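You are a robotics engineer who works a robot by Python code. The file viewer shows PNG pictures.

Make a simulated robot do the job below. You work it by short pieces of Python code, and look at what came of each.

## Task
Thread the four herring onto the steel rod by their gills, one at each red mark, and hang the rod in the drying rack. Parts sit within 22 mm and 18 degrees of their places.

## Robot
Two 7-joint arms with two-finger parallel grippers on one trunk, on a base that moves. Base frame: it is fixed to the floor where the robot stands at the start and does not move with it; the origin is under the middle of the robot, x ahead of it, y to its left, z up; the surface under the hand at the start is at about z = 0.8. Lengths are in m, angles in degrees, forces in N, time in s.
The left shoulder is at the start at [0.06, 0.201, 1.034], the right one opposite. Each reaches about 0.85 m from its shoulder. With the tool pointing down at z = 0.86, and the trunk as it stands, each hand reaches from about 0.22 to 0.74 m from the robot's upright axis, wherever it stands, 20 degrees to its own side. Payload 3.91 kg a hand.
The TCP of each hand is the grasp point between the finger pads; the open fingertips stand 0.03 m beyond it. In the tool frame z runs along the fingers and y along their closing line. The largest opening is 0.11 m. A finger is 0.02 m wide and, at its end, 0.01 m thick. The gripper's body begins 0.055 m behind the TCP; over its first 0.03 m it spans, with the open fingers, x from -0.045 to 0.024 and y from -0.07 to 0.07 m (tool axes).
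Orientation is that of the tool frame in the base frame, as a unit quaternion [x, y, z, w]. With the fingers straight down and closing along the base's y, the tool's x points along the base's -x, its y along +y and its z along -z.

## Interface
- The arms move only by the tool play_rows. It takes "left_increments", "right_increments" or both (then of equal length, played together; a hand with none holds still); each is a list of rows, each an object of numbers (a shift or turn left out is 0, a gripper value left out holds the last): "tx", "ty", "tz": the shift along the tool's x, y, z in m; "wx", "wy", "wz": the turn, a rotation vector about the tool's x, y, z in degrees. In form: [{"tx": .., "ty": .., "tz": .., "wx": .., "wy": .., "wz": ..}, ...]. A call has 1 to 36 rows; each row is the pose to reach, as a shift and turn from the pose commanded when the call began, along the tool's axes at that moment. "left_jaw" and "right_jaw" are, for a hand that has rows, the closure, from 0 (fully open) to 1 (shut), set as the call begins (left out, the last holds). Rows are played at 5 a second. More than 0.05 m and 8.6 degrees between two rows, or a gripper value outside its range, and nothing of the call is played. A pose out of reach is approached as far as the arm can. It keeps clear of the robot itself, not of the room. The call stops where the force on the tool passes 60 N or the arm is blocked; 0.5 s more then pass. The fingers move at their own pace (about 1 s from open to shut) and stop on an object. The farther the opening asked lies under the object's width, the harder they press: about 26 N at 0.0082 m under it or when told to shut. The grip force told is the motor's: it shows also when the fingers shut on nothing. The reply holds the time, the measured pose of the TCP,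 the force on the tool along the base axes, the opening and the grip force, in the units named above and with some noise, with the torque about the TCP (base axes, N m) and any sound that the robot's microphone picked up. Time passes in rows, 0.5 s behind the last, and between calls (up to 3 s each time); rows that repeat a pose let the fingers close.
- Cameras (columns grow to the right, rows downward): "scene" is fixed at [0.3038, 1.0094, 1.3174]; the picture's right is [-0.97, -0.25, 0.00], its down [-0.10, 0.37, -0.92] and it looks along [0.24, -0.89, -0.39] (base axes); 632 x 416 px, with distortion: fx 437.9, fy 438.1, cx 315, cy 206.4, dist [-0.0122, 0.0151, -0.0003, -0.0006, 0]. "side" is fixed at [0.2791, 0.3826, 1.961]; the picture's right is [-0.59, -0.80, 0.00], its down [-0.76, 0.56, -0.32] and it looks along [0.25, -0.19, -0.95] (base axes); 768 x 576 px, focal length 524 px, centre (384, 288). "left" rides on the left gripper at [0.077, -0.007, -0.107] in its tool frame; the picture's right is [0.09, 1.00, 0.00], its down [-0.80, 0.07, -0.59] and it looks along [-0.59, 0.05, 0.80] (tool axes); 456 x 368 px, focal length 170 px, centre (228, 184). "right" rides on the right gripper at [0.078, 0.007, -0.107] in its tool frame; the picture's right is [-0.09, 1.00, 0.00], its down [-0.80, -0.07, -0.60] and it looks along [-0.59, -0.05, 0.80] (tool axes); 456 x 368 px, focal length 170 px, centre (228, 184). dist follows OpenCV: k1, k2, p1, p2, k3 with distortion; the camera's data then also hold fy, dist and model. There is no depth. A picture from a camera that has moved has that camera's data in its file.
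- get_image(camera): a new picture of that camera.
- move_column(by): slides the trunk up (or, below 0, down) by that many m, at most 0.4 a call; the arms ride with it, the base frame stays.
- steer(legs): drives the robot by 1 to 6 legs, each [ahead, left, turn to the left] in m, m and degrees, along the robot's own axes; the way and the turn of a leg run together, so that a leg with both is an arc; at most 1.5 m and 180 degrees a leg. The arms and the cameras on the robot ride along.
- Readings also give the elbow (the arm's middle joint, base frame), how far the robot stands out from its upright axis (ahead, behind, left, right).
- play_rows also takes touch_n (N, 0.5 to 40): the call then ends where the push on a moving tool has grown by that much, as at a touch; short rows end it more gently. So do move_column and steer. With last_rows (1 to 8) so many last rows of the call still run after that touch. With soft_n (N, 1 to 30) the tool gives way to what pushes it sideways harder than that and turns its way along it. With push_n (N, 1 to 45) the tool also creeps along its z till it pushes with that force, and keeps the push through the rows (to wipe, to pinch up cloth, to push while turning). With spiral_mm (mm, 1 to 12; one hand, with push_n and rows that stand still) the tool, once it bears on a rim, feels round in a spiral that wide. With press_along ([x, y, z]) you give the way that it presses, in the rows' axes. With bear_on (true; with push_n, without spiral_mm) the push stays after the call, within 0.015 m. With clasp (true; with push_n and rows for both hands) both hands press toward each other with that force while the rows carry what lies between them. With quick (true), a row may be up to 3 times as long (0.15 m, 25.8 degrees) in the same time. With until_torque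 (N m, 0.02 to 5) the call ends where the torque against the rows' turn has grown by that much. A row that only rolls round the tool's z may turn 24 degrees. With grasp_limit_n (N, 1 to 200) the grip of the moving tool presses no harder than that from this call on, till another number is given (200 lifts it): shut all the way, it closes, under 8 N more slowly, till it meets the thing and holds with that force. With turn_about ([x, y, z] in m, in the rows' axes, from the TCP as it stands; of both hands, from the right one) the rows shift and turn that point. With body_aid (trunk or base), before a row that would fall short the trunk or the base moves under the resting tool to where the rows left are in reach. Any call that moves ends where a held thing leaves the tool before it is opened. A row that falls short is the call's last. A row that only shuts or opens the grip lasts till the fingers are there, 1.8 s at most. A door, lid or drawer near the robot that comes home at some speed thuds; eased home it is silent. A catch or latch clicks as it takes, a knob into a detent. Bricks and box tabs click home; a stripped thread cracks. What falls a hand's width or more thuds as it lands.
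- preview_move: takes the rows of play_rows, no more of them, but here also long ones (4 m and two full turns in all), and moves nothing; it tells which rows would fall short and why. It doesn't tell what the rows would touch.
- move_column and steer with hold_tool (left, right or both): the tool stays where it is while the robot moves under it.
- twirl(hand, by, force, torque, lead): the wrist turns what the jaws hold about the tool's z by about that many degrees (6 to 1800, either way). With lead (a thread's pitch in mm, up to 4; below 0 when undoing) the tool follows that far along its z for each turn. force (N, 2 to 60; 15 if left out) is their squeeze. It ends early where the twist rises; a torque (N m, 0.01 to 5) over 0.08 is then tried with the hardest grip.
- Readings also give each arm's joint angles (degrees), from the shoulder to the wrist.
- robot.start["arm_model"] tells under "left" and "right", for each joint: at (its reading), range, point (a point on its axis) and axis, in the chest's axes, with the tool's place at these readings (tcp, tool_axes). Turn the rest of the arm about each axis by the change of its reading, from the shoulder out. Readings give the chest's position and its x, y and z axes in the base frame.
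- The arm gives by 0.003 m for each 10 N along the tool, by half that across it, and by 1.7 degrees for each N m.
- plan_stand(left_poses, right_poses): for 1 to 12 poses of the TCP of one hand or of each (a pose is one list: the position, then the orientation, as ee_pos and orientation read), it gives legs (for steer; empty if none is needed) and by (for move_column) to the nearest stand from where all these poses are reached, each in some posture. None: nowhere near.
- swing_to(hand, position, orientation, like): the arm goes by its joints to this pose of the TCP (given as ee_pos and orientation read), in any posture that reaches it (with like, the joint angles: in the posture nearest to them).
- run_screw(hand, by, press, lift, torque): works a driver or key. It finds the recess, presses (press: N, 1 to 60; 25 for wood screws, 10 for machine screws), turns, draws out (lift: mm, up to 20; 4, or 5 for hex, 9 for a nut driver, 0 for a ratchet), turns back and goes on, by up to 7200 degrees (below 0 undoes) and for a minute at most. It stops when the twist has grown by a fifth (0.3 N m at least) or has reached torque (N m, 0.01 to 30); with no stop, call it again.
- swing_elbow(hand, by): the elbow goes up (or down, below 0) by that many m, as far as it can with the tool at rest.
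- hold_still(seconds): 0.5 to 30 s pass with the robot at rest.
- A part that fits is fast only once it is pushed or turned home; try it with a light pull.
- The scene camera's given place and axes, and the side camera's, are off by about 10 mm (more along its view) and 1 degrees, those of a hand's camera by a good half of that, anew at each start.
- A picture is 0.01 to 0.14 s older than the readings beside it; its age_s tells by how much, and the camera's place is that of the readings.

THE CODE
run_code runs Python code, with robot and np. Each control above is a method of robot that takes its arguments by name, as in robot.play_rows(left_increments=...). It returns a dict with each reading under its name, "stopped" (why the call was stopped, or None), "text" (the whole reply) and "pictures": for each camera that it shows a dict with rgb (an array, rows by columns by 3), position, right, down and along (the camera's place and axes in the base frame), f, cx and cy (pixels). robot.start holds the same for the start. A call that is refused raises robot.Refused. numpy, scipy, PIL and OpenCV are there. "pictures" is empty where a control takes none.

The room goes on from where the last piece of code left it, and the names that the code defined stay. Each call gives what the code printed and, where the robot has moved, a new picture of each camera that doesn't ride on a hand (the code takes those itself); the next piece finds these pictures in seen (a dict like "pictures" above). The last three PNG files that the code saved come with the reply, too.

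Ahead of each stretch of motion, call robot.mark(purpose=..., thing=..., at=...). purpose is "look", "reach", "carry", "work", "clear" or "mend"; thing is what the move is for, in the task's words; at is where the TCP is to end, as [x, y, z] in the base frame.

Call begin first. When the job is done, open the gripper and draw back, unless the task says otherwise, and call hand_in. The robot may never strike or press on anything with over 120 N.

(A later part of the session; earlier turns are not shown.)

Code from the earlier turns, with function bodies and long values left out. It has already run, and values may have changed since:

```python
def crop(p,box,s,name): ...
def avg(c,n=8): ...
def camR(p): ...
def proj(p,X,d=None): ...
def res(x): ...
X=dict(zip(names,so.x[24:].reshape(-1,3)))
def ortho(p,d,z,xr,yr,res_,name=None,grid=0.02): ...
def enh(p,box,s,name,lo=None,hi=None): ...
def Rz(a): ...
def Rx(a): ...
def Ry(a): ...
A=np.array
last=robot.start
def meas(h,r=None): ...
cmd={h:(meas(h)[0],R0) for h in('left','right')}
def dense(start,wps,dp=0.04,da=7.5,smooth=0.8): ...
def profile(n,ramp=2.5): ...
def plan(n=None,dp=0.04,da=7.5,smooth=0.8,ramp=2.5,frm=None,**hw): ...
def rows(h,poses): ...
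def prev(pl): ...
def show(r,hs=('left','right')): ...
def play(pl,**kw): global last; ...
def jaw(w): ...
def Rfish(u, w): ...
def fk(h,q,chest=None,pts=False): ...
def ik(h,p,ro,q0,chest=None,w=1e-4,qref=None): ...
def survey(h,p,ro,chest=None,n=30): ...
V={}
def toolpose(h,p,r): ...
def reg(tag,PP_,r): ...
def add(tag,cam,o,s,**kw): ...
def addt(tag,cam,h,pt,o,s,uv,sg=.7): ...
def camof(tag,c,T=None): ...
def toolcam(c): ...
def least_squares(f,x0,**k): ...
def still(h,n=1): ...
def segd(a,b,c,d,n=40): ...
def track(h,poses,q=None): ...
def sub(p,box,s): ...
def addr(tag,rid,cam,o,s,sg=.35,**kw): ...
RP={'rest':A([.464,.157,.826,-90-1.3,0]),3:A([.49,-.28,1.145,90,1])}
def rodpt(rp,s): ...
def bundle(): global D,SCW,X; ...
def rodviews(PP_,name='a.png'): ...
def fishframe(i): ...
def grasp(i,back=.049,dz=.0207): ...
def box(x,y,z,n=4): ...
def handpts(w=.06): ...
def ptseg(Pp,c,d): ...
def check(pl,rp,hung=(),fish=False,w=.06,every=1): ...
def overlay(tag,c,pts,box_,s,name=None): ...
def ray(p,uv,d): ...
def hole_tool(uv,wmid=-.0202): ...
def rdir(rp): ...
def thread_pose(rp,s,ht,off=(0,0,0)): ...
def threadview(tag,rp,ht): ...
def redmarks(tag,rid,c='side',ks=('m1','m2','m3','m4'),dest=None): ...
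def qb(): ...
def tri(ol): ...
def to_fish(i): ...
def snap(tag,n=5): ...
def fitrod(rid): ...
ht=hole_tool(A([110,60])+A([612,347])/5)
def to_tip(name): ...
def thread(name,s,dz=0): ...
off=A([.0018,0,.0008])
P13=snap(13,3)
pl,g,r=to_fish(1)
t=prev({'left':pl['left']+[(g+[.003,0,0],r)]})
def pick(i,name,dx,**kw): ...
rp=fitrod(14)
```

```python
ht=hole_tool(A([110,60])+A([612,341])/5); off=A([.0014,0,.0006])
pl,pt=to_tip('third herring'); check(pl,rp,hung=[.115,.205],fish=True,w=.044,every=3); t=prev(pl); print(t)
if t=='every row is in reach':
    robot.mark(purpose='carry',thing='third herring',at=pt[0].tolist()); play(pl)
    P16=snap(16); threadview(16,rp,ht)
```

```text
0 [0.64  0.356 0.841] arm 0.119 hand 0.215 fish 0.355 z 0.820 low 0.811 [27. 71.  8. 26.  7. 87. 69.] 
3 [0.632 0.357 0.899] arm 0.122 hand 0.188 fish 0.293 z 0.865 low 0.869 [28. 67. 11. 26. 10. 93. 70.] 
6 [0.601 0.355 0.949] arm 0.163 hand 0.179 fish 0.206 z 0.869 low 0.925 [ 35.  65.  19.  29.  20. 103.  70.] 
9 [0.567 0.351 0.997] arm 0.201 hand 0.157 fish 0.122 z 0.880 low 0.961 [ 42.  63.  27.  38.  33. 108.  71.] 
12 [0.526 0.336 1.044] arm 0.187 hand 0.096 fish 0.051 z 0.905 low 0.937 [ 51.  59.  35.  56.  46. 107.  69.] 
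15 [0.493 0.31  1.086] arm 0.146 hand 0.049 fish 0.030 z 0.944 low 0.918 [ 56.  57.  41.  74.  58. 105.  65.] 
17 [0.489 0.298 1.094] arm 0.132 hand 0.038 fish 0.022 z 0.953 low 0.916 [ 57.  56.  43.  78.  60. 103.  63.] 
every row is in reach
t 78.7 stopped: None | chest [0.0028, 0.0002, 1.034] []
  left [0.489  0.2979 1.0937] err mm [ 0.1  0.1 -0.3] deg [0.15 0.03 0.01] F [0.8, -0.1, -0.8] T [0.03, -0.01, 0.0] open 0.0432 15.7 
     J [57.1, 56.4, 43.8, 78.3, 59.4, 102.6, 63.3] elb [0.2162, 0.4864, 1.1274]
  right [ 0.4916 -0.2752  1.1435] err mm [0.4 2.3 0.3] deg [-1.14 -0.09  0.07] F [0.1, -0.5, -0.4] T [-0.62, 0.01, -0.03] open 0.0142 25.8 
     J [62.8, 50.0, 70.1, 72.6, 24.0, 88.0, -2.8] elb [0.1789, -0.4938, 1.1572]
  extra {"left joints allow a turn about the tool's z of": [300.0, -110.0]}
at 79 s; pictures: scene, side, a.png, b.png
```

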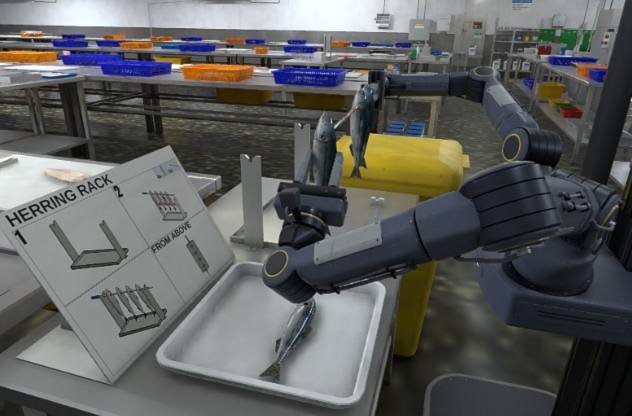

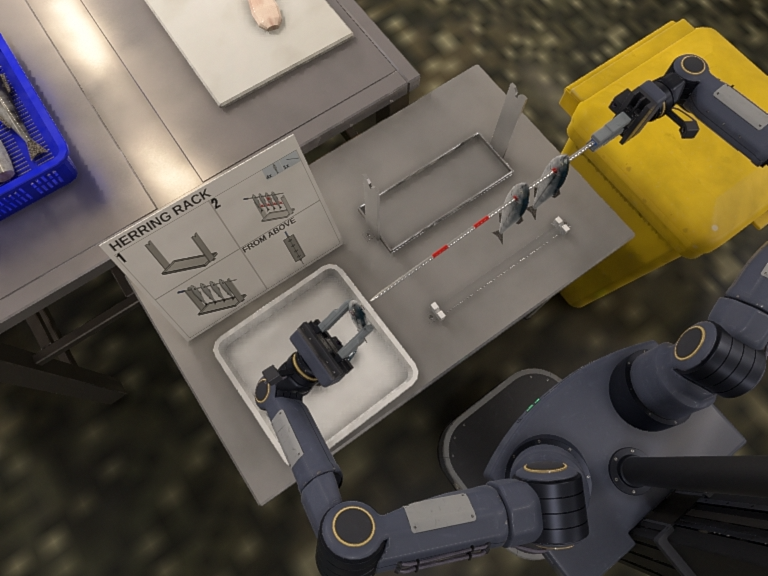

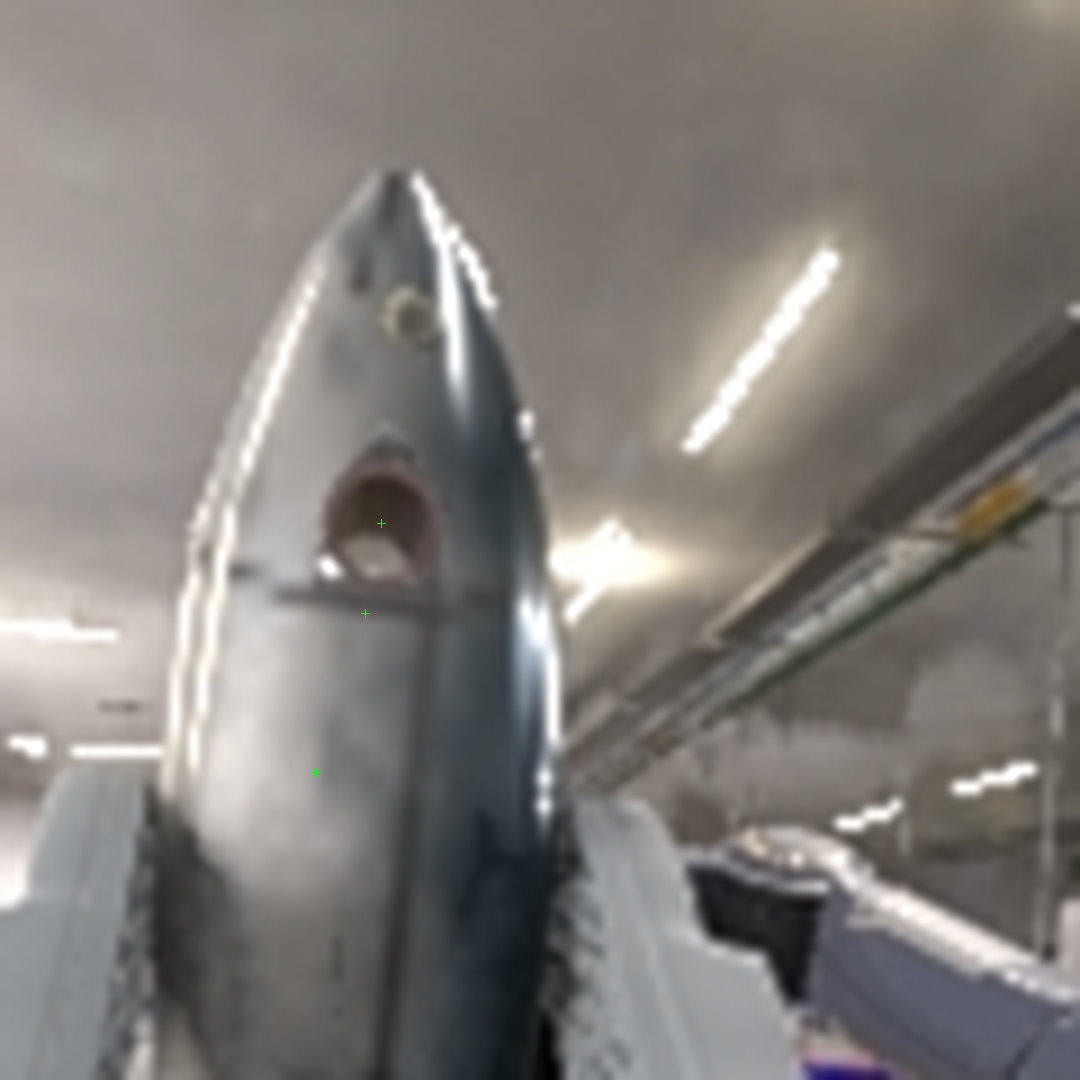

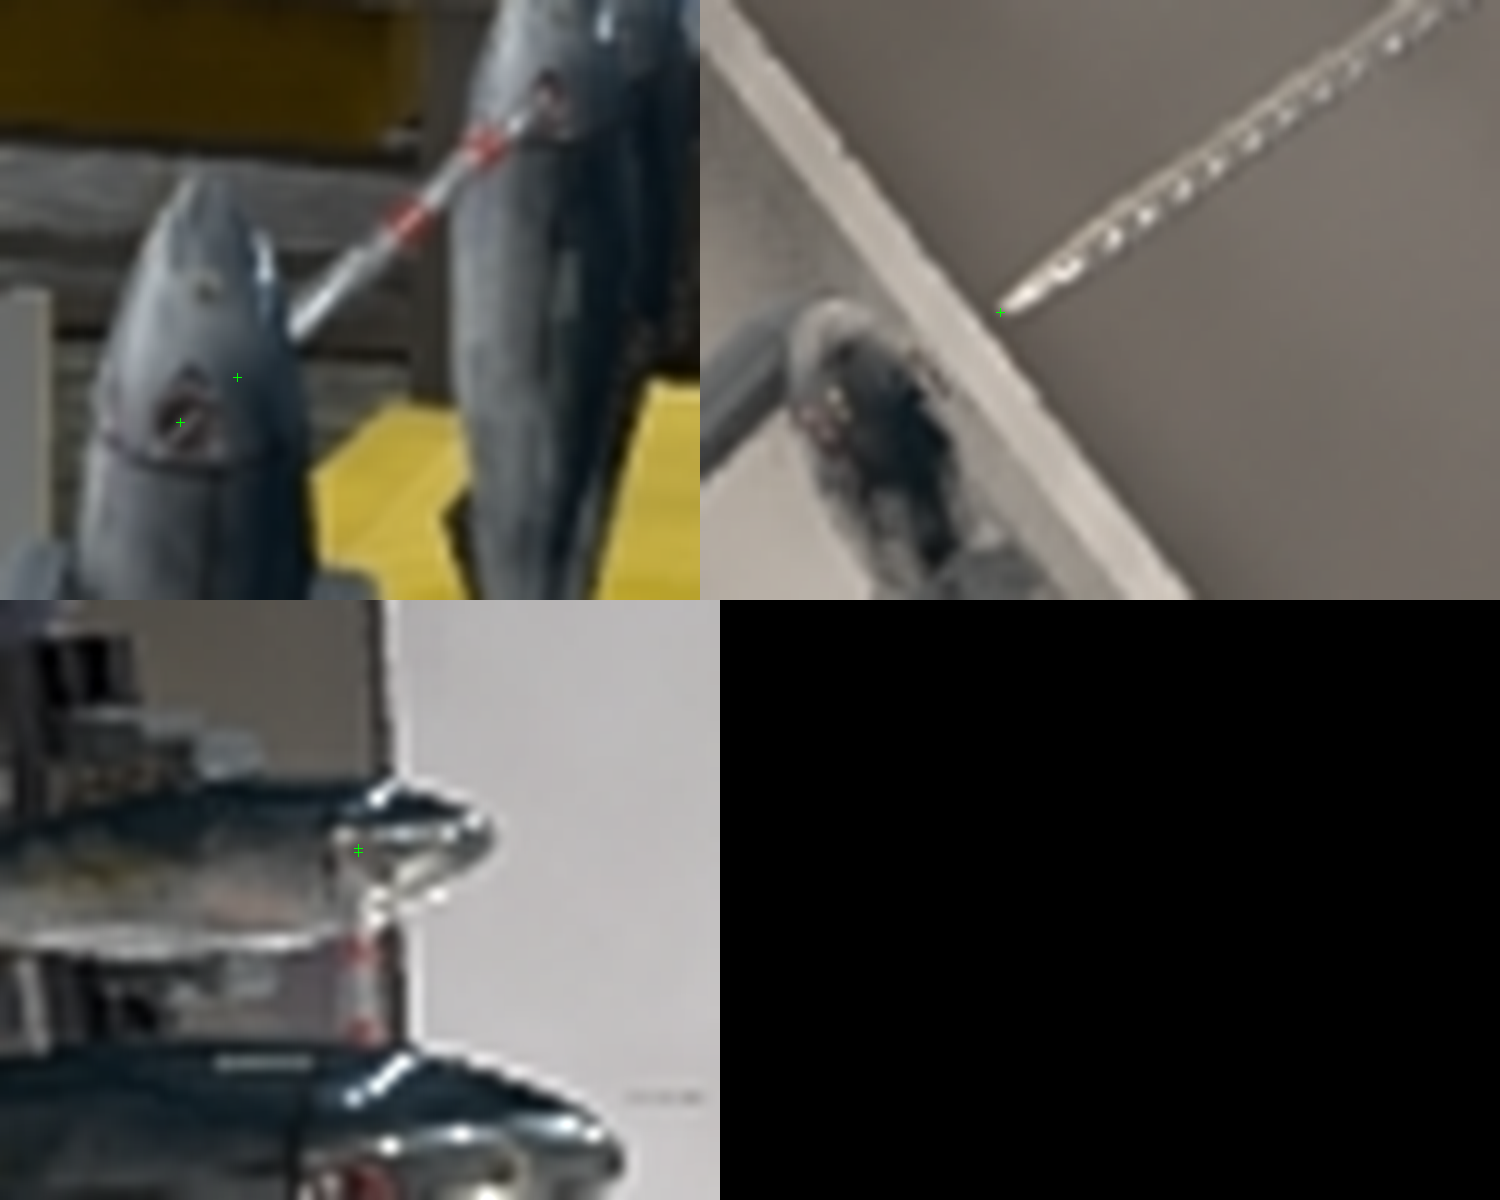

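```python
thread('third herring',.295,-.0045)
P17=snap(17,3); crop(P17['left'],(100,0,356,230),3,'a.png'); rodviews(P17,'b.png')
```

```text
t 81.1 stopped: None | chest [0.0027, 0.0, 1.034] []
  left [0.4874 0.251  1.094 ] err mm [-1.7  1.2 -0.2] deg [0.23 0.03 0.19] F [-0.7, 0.5, -1.2] T [0.02, -0.01, 0.04] open 0.0432 16.5 
     J [54.6, 55.7, 44.2, 84.9, 60.1, 97.0, 57.7] elb [0.2208, 0.4796, 1.1342]
  right [ 0.4915 -0.2754  1.1435] err mm [0.3 2.1 0.3] deg [-1.14 -0.01  0.15] F [-0.7, 0.8, -0.3] T [-0.66, -0.02, 0.0] open 0.0142 26.1 
     J [62.8, 50.0, 70.1, 72.6, 24.0, 88.0, -2.8] elb [0.1789, -0.4938, 1.1572]
  extra {"left joints allow a turn about the tool's z of": [290.0, -120.0]}
t 84.9 stopped: None | chest [0.0016, -0.0007, 1.0326] []
  left [0.4883 0.0371 1.089 ] err mm [-1.9  1.3 -1.6] deg [ 0.33 -0.    0.08] F [0.2, 0.1, -1.1] T [0.03, 0.04, 0.01] open 0.0432 16.5 
     J [35.8, 63.7, 47.7, 97.4, 68.2, 72.2, 36.8] elb [0.3054, 0.4183, 1.1131]
  right [ 0.4914 -0.2757  1.1432] err mm [0.2 1.8 0. ] deg [-1.46 -0.01  0.15] F [-0.3, 0.8, -0.7] T [-0.85, 0.03, 0.06] open 0.0142 26.4 
     J [62.7, 49.8, 70.0, 72.6, 23.8, 88.1, -2.7] elb [0.1782, -0.494, 1.1621]
  extra {"left joints allow a turn about the tool's z of": [270.0, -140.0]}
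at 85 s; pictures: scene, side, a.png, b.png
```

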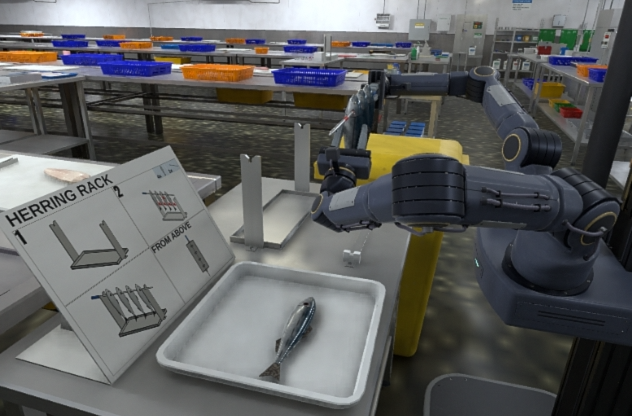

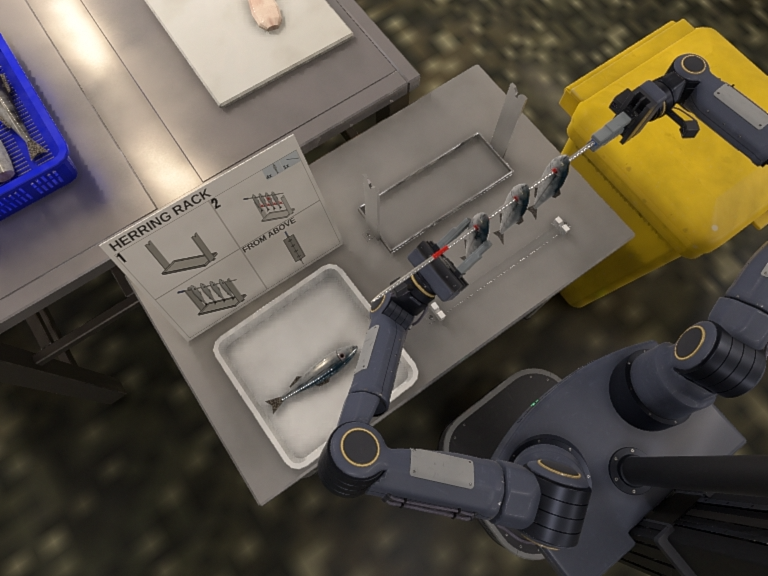

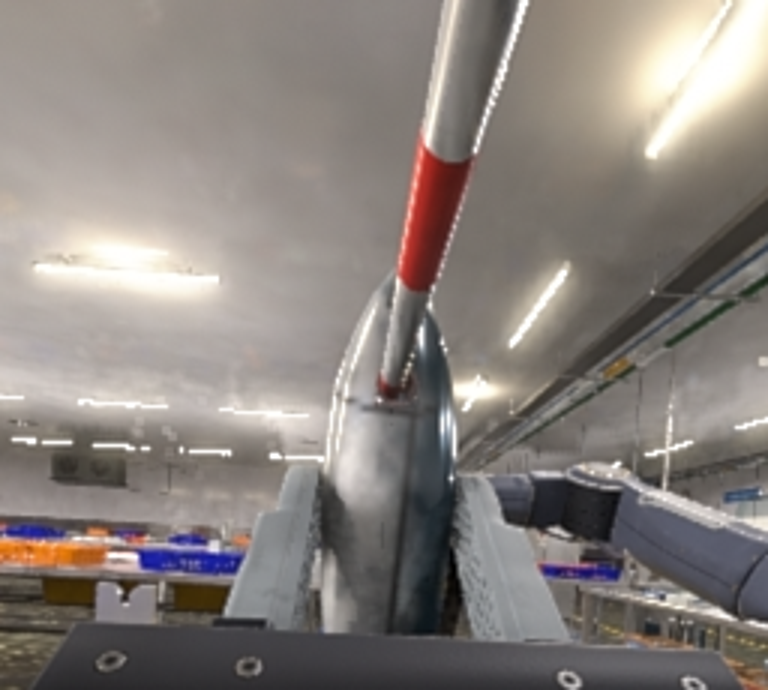

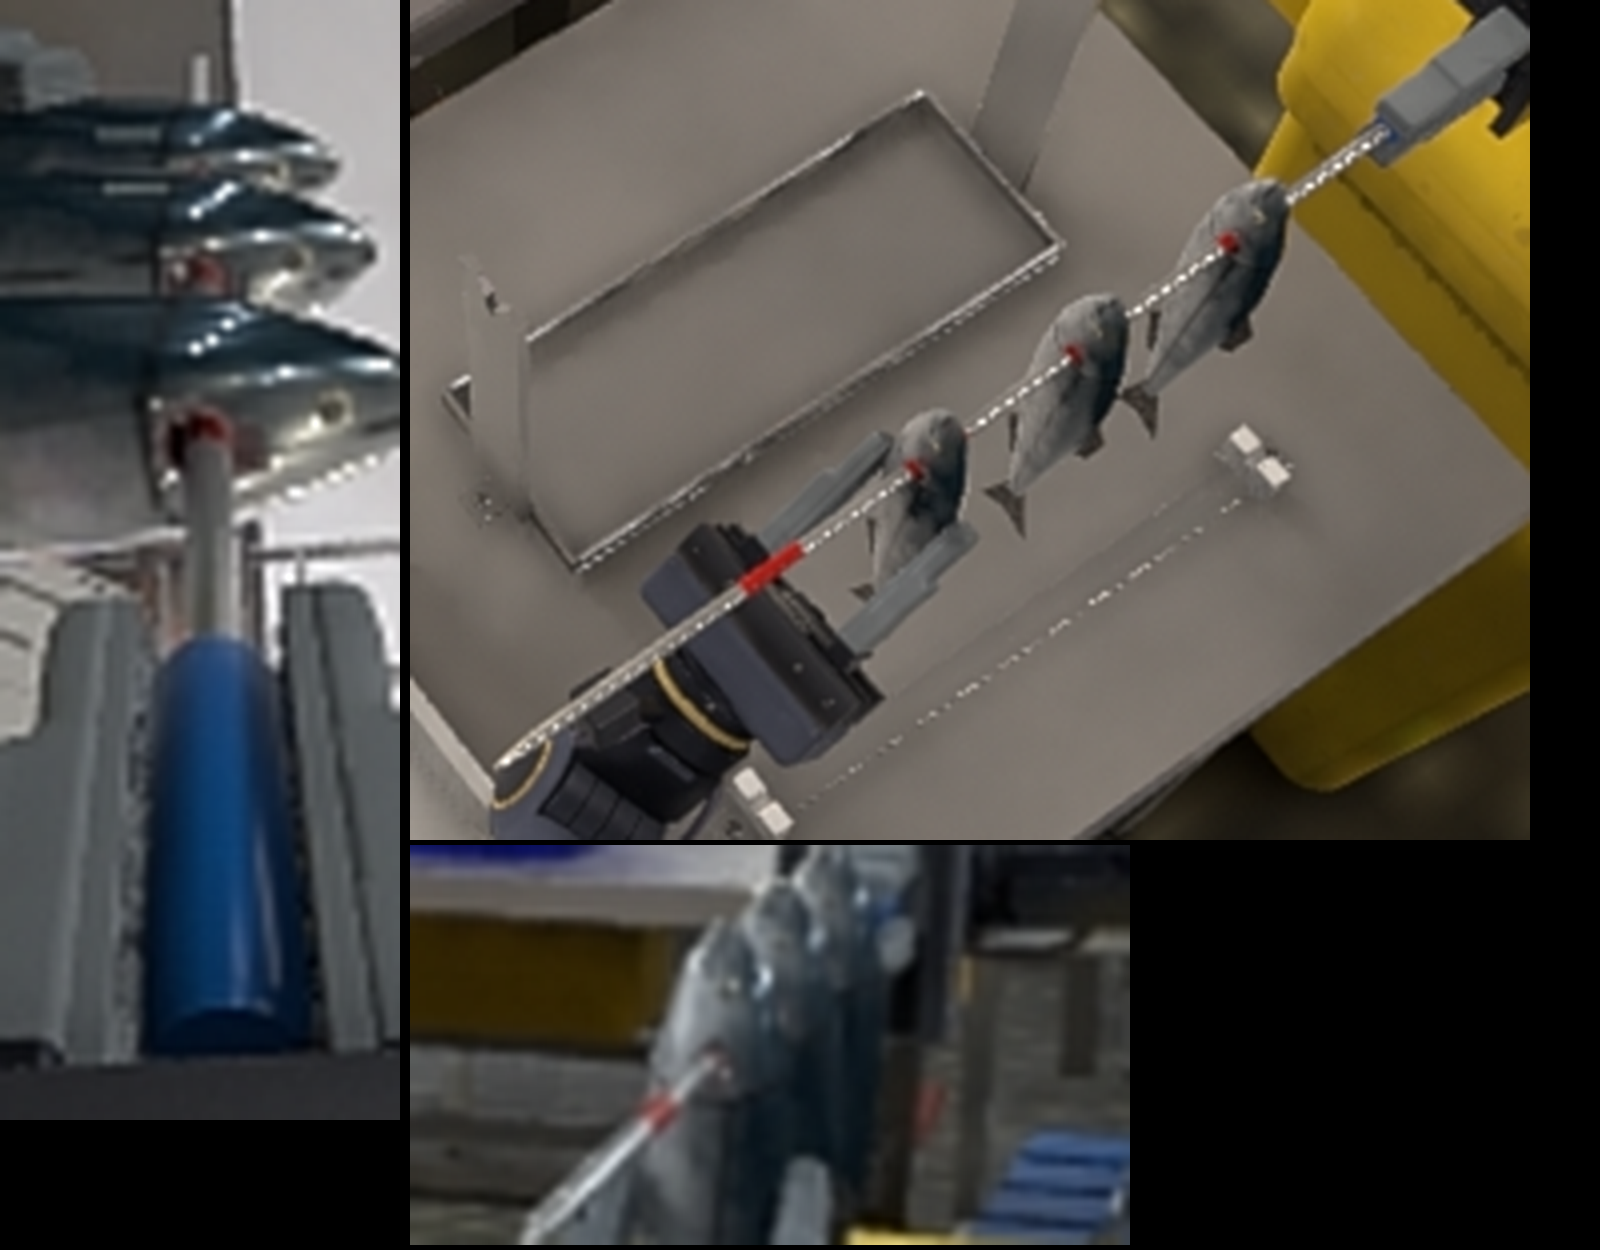

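```python
robot.mark(purpose='clear',thing='third herring',at=(cmd['left'][0]+[0,.06,-.005]).tolist())
play(still('left'),left_jaw=jaw(.062),grasp_limit_n=200)
pl,g,r=to_fish(3); n=len(pl['left']); pr_,rr_=cmd['right']
u=np.r_[np.zeros(3),profile(n-3,4)]
pl['right']=[(pr_,Rx(1.5*a)*rr_) for a in u]
check(pl,rp+[0,0,0,0,-.65],hung=[.115,.205,.295],w=.06,every=3); t=prev(pl); print(t)
if t=='every row is in reach' and last['right_opening']<.0146:
    robot.mark(purpose='reach',thing='fourth herring',at=g.tolist()); play(pl,grasp_limit_n=200)
    P18=snap(18); overlay(18,'left',[X[k] for k in ['g3','n3']],(110,60,350,230),5,'a.png'); rodviews(P18,'b.png')
    print(V[18]['T']['left'][0]-cmd['left'][0])
```

```text
t 85.7 stopped: None | chest [0.0016, -0.0007, 1.0326] []
  left [0.4882 0.0372 1.0892] err mm [-2.   1.4 -1.4] deg [0.04 0.07 0.11] F [0.2, -0.5, 0.7] T [0.01, 0.0, 0.01] open 0.0621 0.1 
     J [35.9, 63.8, 47.7, 97.5, 68.3, 72.3, 36.7] elb [0.3054, 0.4183, 1.1131]
  right [ 0.491  -0.2752  1.1445] err mm [-0.2  2.3  1.3] deg [-1.87 -0.09  0.07] F [1.0, 0.5, 0.3] T [-1.0, 0.03, 0.01] open 0.0142 26.0 
     J [62.8, 49.6, 70.0, 72.5, 23.7, 88.1, -2.7] elb [0.1794, -0.4932, 1.1593]
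  extra {'left_mean force': [0.07, -0.04, -0.32], 'right_mean force': [-0.09, 0.18, -0.09], "left joints allow a turn about the tool's z of": [270.0, -140.0]}
0 [0.49  0.042 1.09 ] arm 0.061 hand 0.014  low 0.912 [36. 64. 47. 97. 68. 73. 38.] 
3 [0.494 0.129 1.075] arm 0.077 hand 0.029  low 0.905 [44. 60. 44. 93. 62. 83. 46.] 
6 [0.5   0.223 1.042] arm 0.107 hand 0.074  low 0.914 [49. 55. 37. 81. 51. 92. 56.] 
9 [0.503 0.292 1.007] arm 0.153 hand 0.118  low 0.952 [49. 51. 30. 70. 38. 96. 60.] 
12 [0.505 0.343 0.966] arm 0.188 hand 0.145  low 0.944 [46. 49. 23. 63. 24. 94. 60.] 
15 [0.507 0.369 0.916] arm 0.188 hand 0.137  low 0.888 [42. 46. 17. 65. 11. 83. 59.] 
18 [0.508 0.381 0.891] arm 0.173 hand 0.141  low 0.861 [38. 45. 13. 68.  4. 76. 60.] 
every row is in reach
t 90.6 stopped: None | chest [0.0015, -0.0002, 1.0328] []
  left [0.507  0.381  0.8899] err mm [-0.5  0.2 -1.1] deg [-0.23  0.21  0.08] F [0.0, -0.9, 0.0] T [0.0, 0.01, 0.0] open 0.0621 0.1 
     J [38.9, 44.2, 13.6, 68.9, 4.0, 75.3, 60.0] elb [0.2441, 0.4244, 1.2078]
  right [ 0.492  -0.2776  1.1443] err mm [ 0.8 -0.1  1.1] deg [-1.67 -0.   -0.01] F [-0.2, 0.3, 0.0] T [-0.99, 0.02, -0.02] open 0.0142 26.0 
     J [62.8, 50.5, 70.2, 72.4, 24.5, 88.1, -3.0] elb [0.1754, -0.4944, 1.1562]
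  extra {"left joints allow a turn about the tool's z of": [260.0, -130.0], "right joints allow a turn about the tool's z of": [190.0, -220.0]}
[-0.0009 -0.0003 -0.001 ]
at 91 s; pictures: scene, side, a.png, b.png
```

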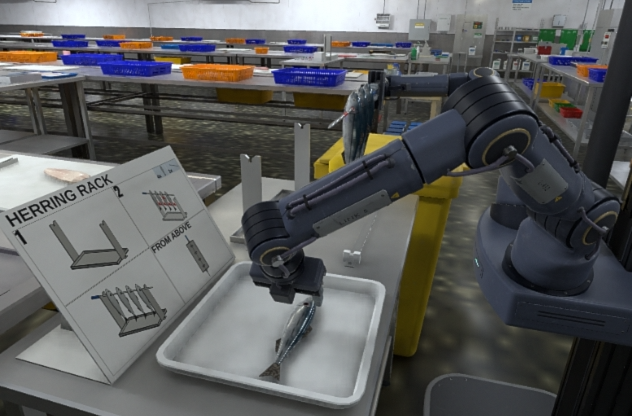

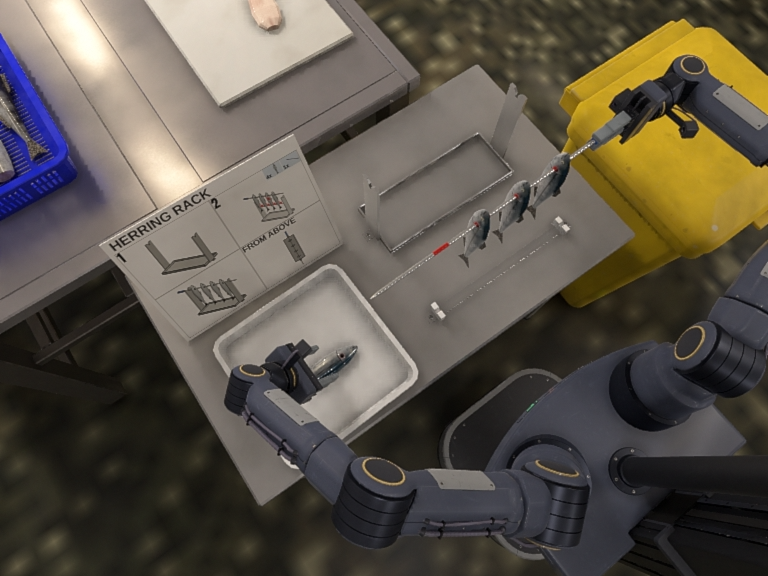

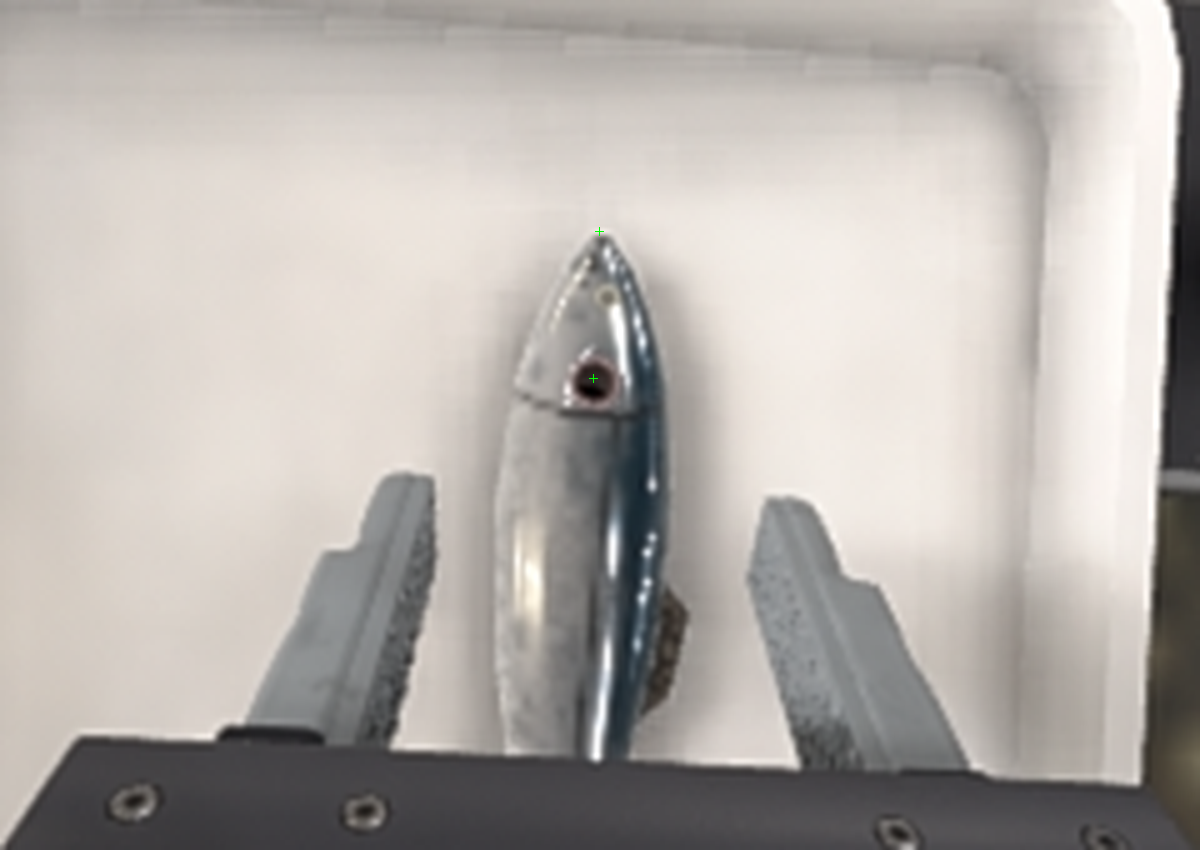

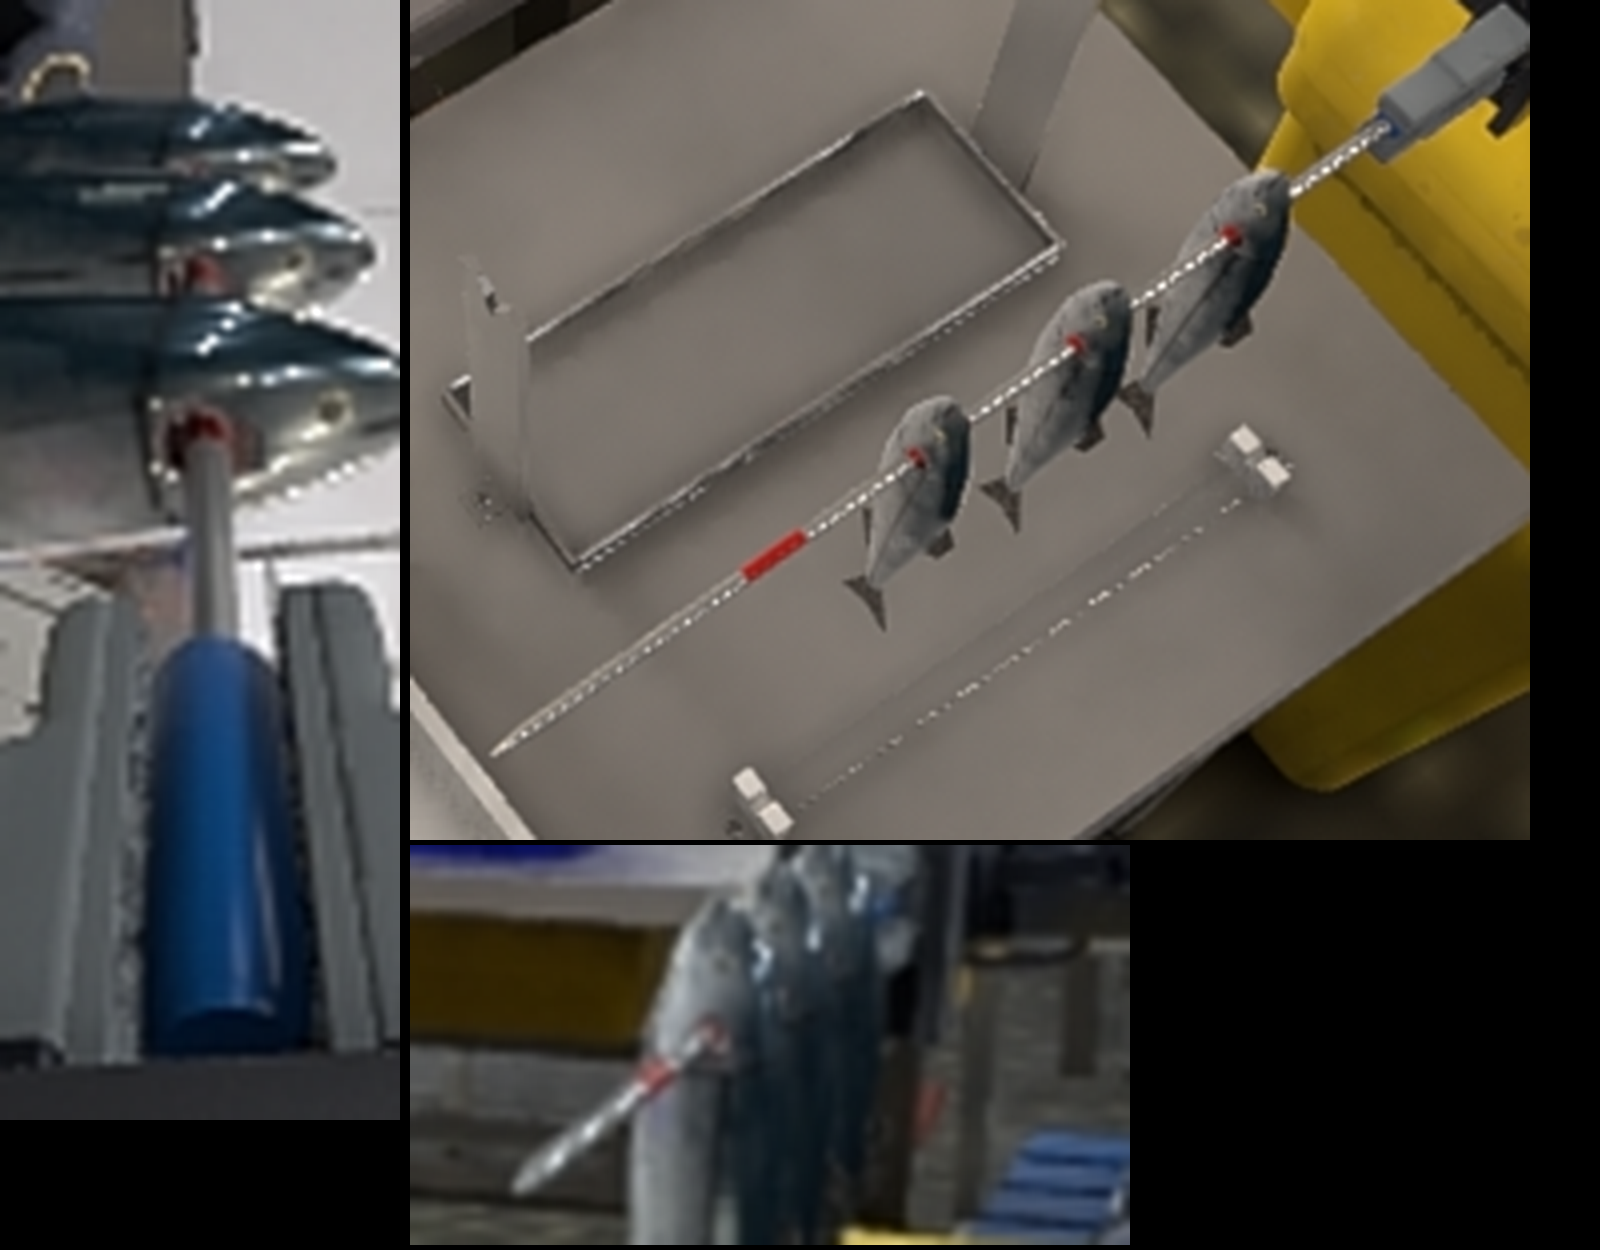

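```python
pick(3,'fourth herring',.001)
P19=snap(19,3); overlay(19,'left',[X[k] for k in ['g3','n3']],(110,60,350,230),5,'a.png'); rodviews(P19,'b.png')
RP[18]=RP[14]+[.0005,-.0005,.0003,0,.9]
addr(18,18,'scene',(315,85),8,tip=(512-410,1192-845),m4=(654-410,1077-845))
addr(18,18,'side',(350,110),4,tip=(488-410,755)); redmarks(18,18,ks=('m4',))
rp=fitrod(18)
```

```text
t 92.4 stopped: None | chest [0.0016, -0.0002, 1.0328] []
  left [0.5085 0.3708 0.8367] err mm [-0. -2.  1.] deg [-0.23  0.21  0.08] F [-1.0, 0.2, -0.5] T [0.0, -0.01, 0.02] open 0.0621 0.1 
     J [39.2, 49.5, 12.6, 69.9, 3.7, 69.3, 57.8] elb [0.2551, 0.4303, 1.1837]
  right [ 0.492  -0.2775  1.1442] err mm [ 0.8 -0.   1. ] deg [-1.67 -0.   -0.01] F [-0.1, 1.1, 1.0] T [-0.99, -0.01, 0.04] open 0.0142 26.3 
     J [62.8, 50.5, 70.2, 72.4, 24.5, 88.1, -3.0] elb [0.1754, -0.4944, 1.1562]
  extra {"left joints allow a turn about the tool's z of": [260.0, -130.0]}
t 93.5 stopped: None | chest [0.0016, -0.0002, 1.0327] []
  left [0.5077 0.371  0.8363] err mm [-0.8 -1.8  0.6] deg [0.03 0.11 0.03] F [0.1, 0.7, -0.6] T [-0.03, 0.02, -0.03] open 0.0436 16.7 
     J [39.1, 49.3, 12.5, 70.3, 3.6, 68.9, 57.9] elb [0.2582, 0.4324, 1.1849]
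  right [ 0.4921 -0.2775  1.1442] err mm [ 0.9 -0.   1. ] deg [-1.67 -0.   -0.01] F [0.5, 0.6, -0.7] T [-0.99, 0.02, 0.05] open 0.0142 26.3 
     J [62.8, 50.5, 70.2, 72.4, 24.5, 88.1, -3.0] elb [0.1754, -0.4944, 1.1562]
  extra {'left_mean force': [0.18, -0.23, -0.06], 'right_mean force': [0.29, 0.03, 0.1], "left joints allow a turn about the tool's z of": [260.0, -130.0]}
m4 [ 0.3887 -0.6753] 5236
rod [ 0.4913 -0.2803  1.1456 90.1253  0.5477] tip [0.4902 0.2507 1.1507] max res 1.450826088951279
at 94 s; pictures: scene, side, a.png, b.png
```

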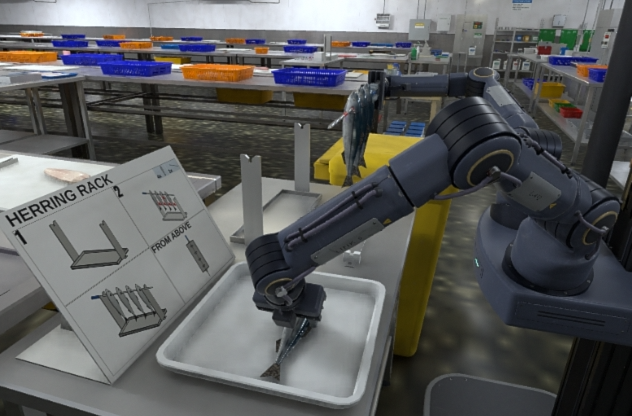

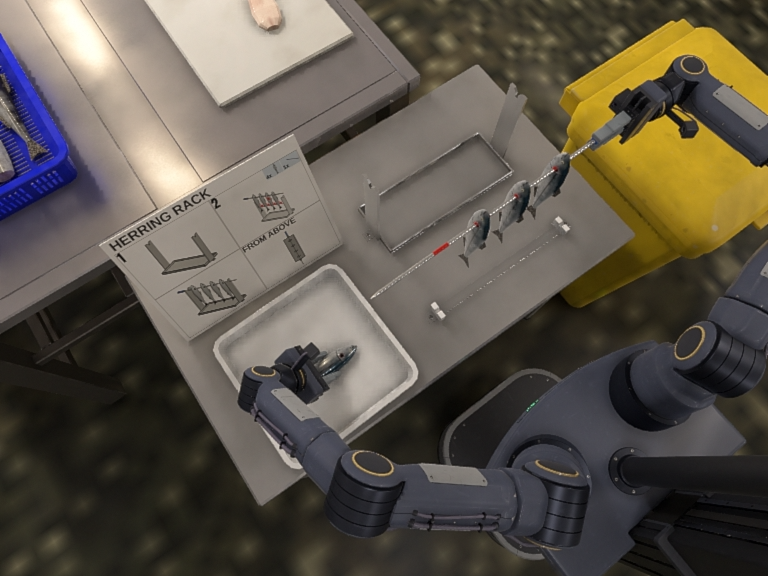

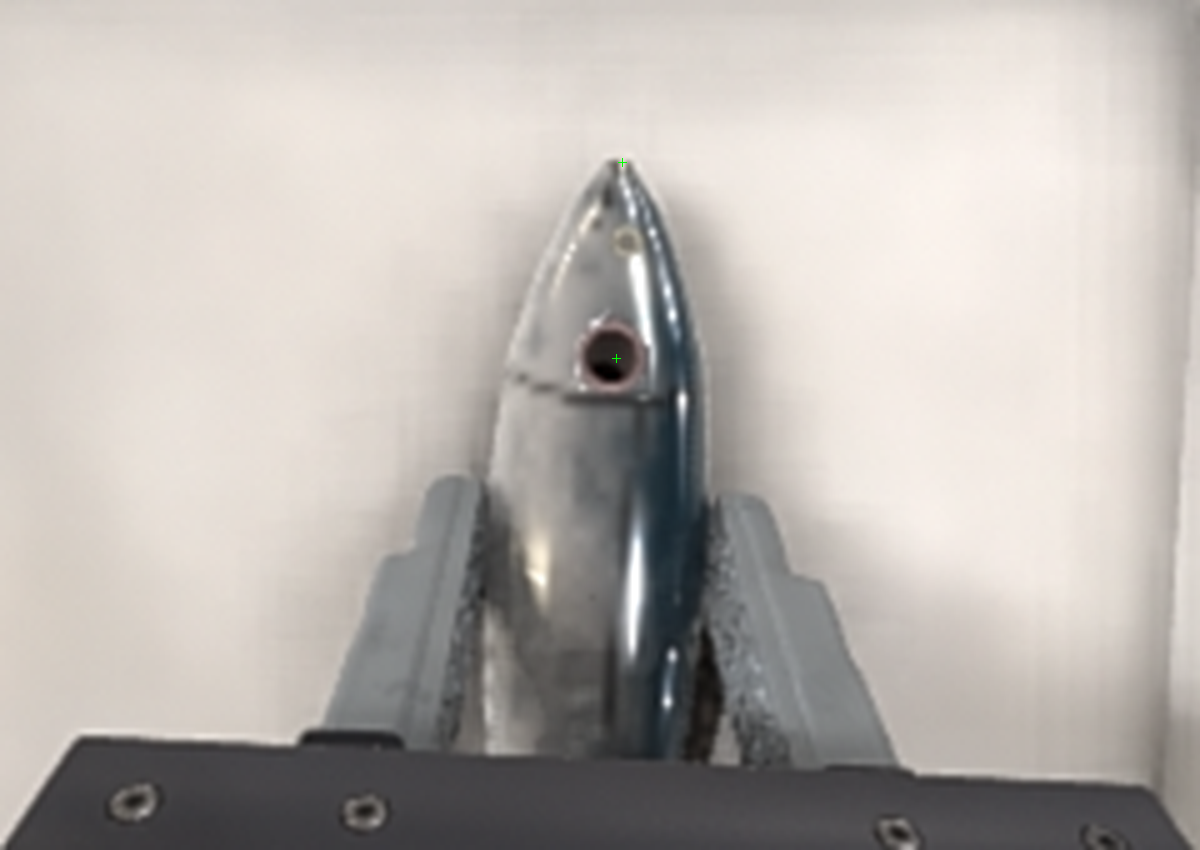

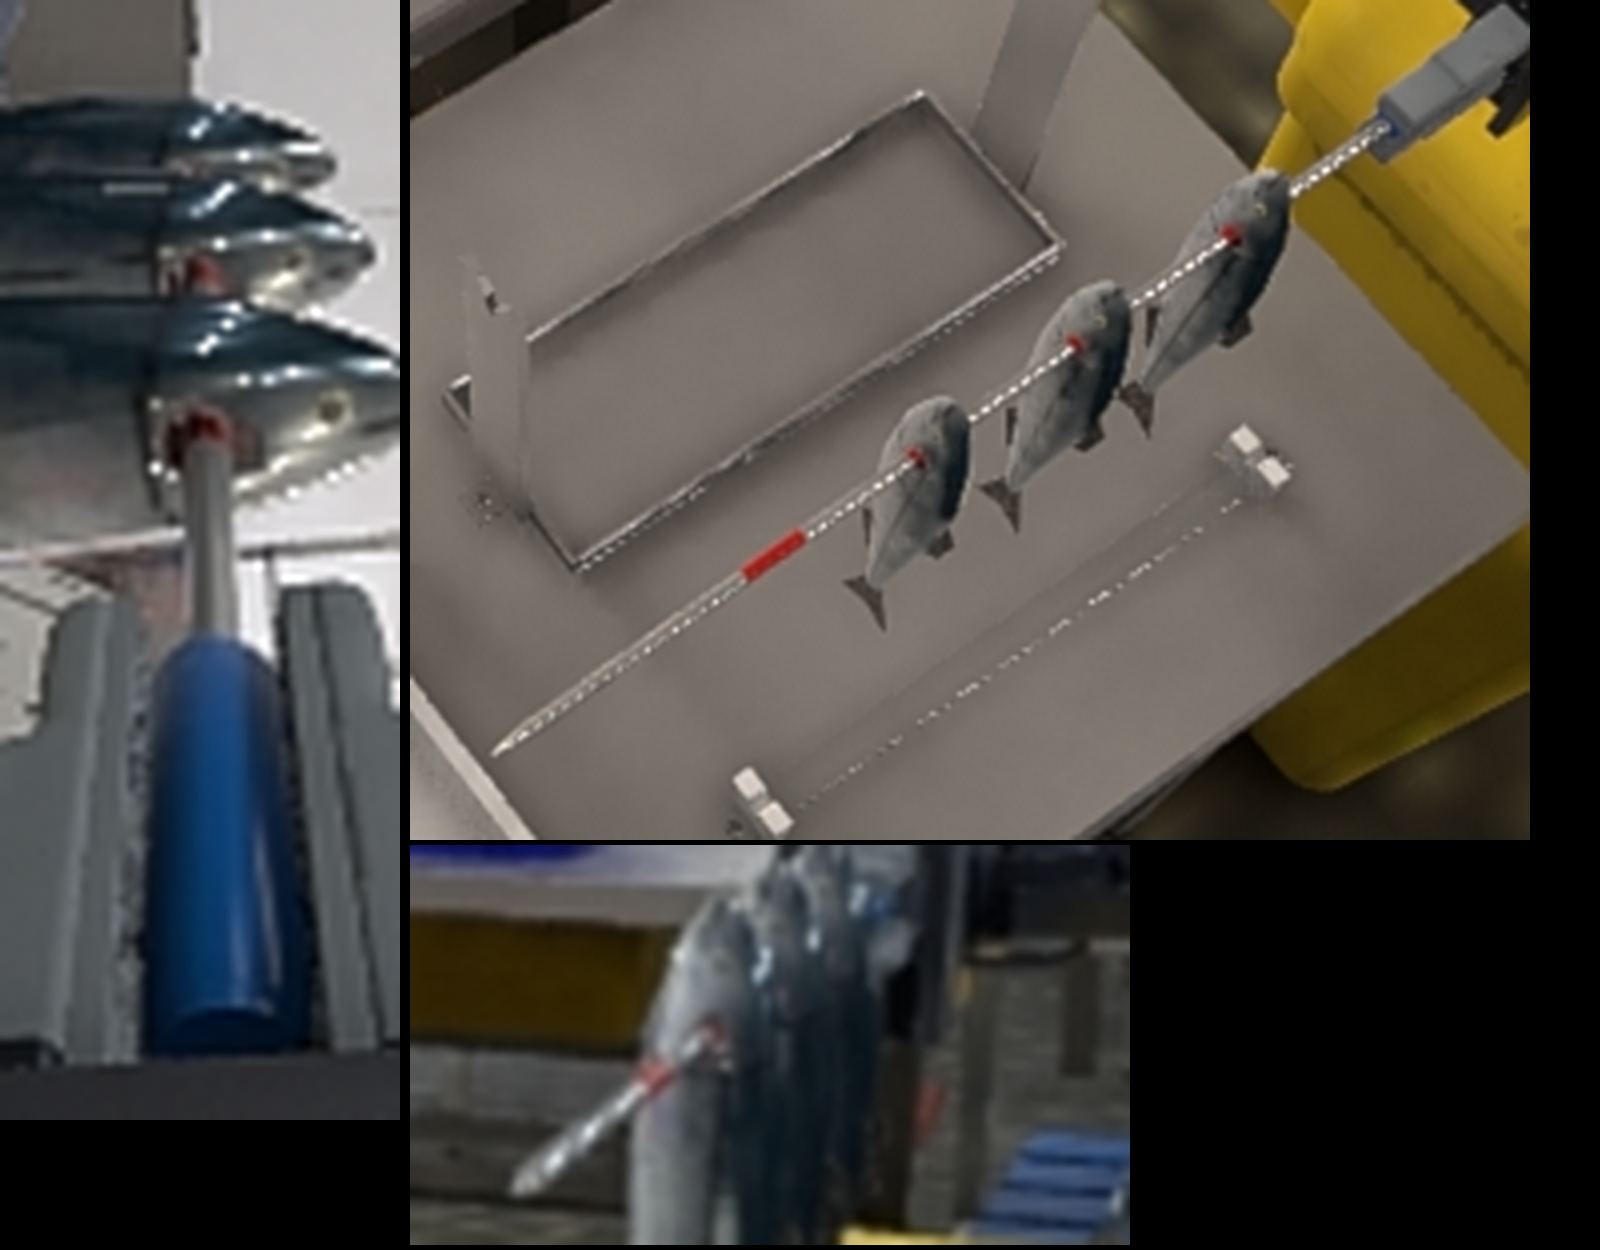

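```python
ht=hole_tool(A([110,60])+A([610,355])/5,-.0208); off=A([.0014,0,.0004])
pl,pt=to_tip('fourth herring'); check(pl,rp,hung=[.115,.205,.295],fish=True,w=.044,every=3); t=prev(pl); print(t)
if t=='every row is in reach':
    robot.mark(purpose='carry',thing='fourth herring',at=pt[0].tolist()); play(pl)
    P20=snap(20); threadview(20,rp,ht)
```

```text
0 [0.509 0.373 0.84 ] arm 0.180 hand 0.179 fish 0.293 z 0.819 low 0.810 [39. 49. 13. 69.  4. 70. 58.] 
3 [0.508 0.372 0.898] arm 0.183 hand 0.150 fish 0.264 z 0.865 low 0.868 [40. 45. 15. 67.  7. 78. 59.] 
6 [0.504 0.363 0.949] arm 0.211 hand 0.157 fish 0.181 z 0.870 low 0.925 [46. 48. 21. 61. 19. 93. 59.] 
9 [0.499 0.352 0.998] arm 0.206 hand 0.160 fish 0.102 z 0.882 low 0.962 [ 50.  52.  27.  60.  32. 103.  62.] 
12 [0.495 0.335 1.05 ] arm 0.185 hand 0.100 fish 0.038 z 0.912 low 0.945 [ 54.  54.  34.  65.  46. 107.  65.] 
15 [0.491 0.31  1.096] arm 0.146 hand 0.050 fish 0.031 z 0.954 low 0.930 [ 55.  55.  40.  74.  59. 105.  65.] 
17 [0.491 0.298 1.105] arm 0.131 hand 0.037 fish 0.022 z 0.964 low 0.929 [ 55.  55.  41.  77.  62. 104.  64.] 
every row is in reach
t 97.4 stopped: None | chest [0.0015, -0.0002, 1.033] []
  left [0.4891 0.2979 1.1053] err mm [-1.4 -0.1  0.6] deg [ 0.15  0.03 -0.02] F [-0.6, -0.7, -1.3] T [0.01, 0.0, 0.01] open 0.0435 17.2 
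     J [55.3, 53.8, 40.8, 78.1, 61.9, 104.2, 63.6] elb [0.2133, 0.4785, 1.1419]
  right [ 0.4921 -0.2774  1.1442] err mm [0.9 0.1 1. ] deg [-1.67 -0.   -0.01] F [-0.6, 0.4, 0.4] T [-1.0, -0.02, -0.04] open 0.0142 25.5 
     J [62.8, 50.5, 70.2, 72.4, 24.5, 88.1, -3.0] elb [0.1754, -0.4944, 1.1562]
  extra {"left joints allow a turn about the tool's z of": [300.0, -110.0]}
at 97 s; pictures: scene, side, a.png, b.png
```

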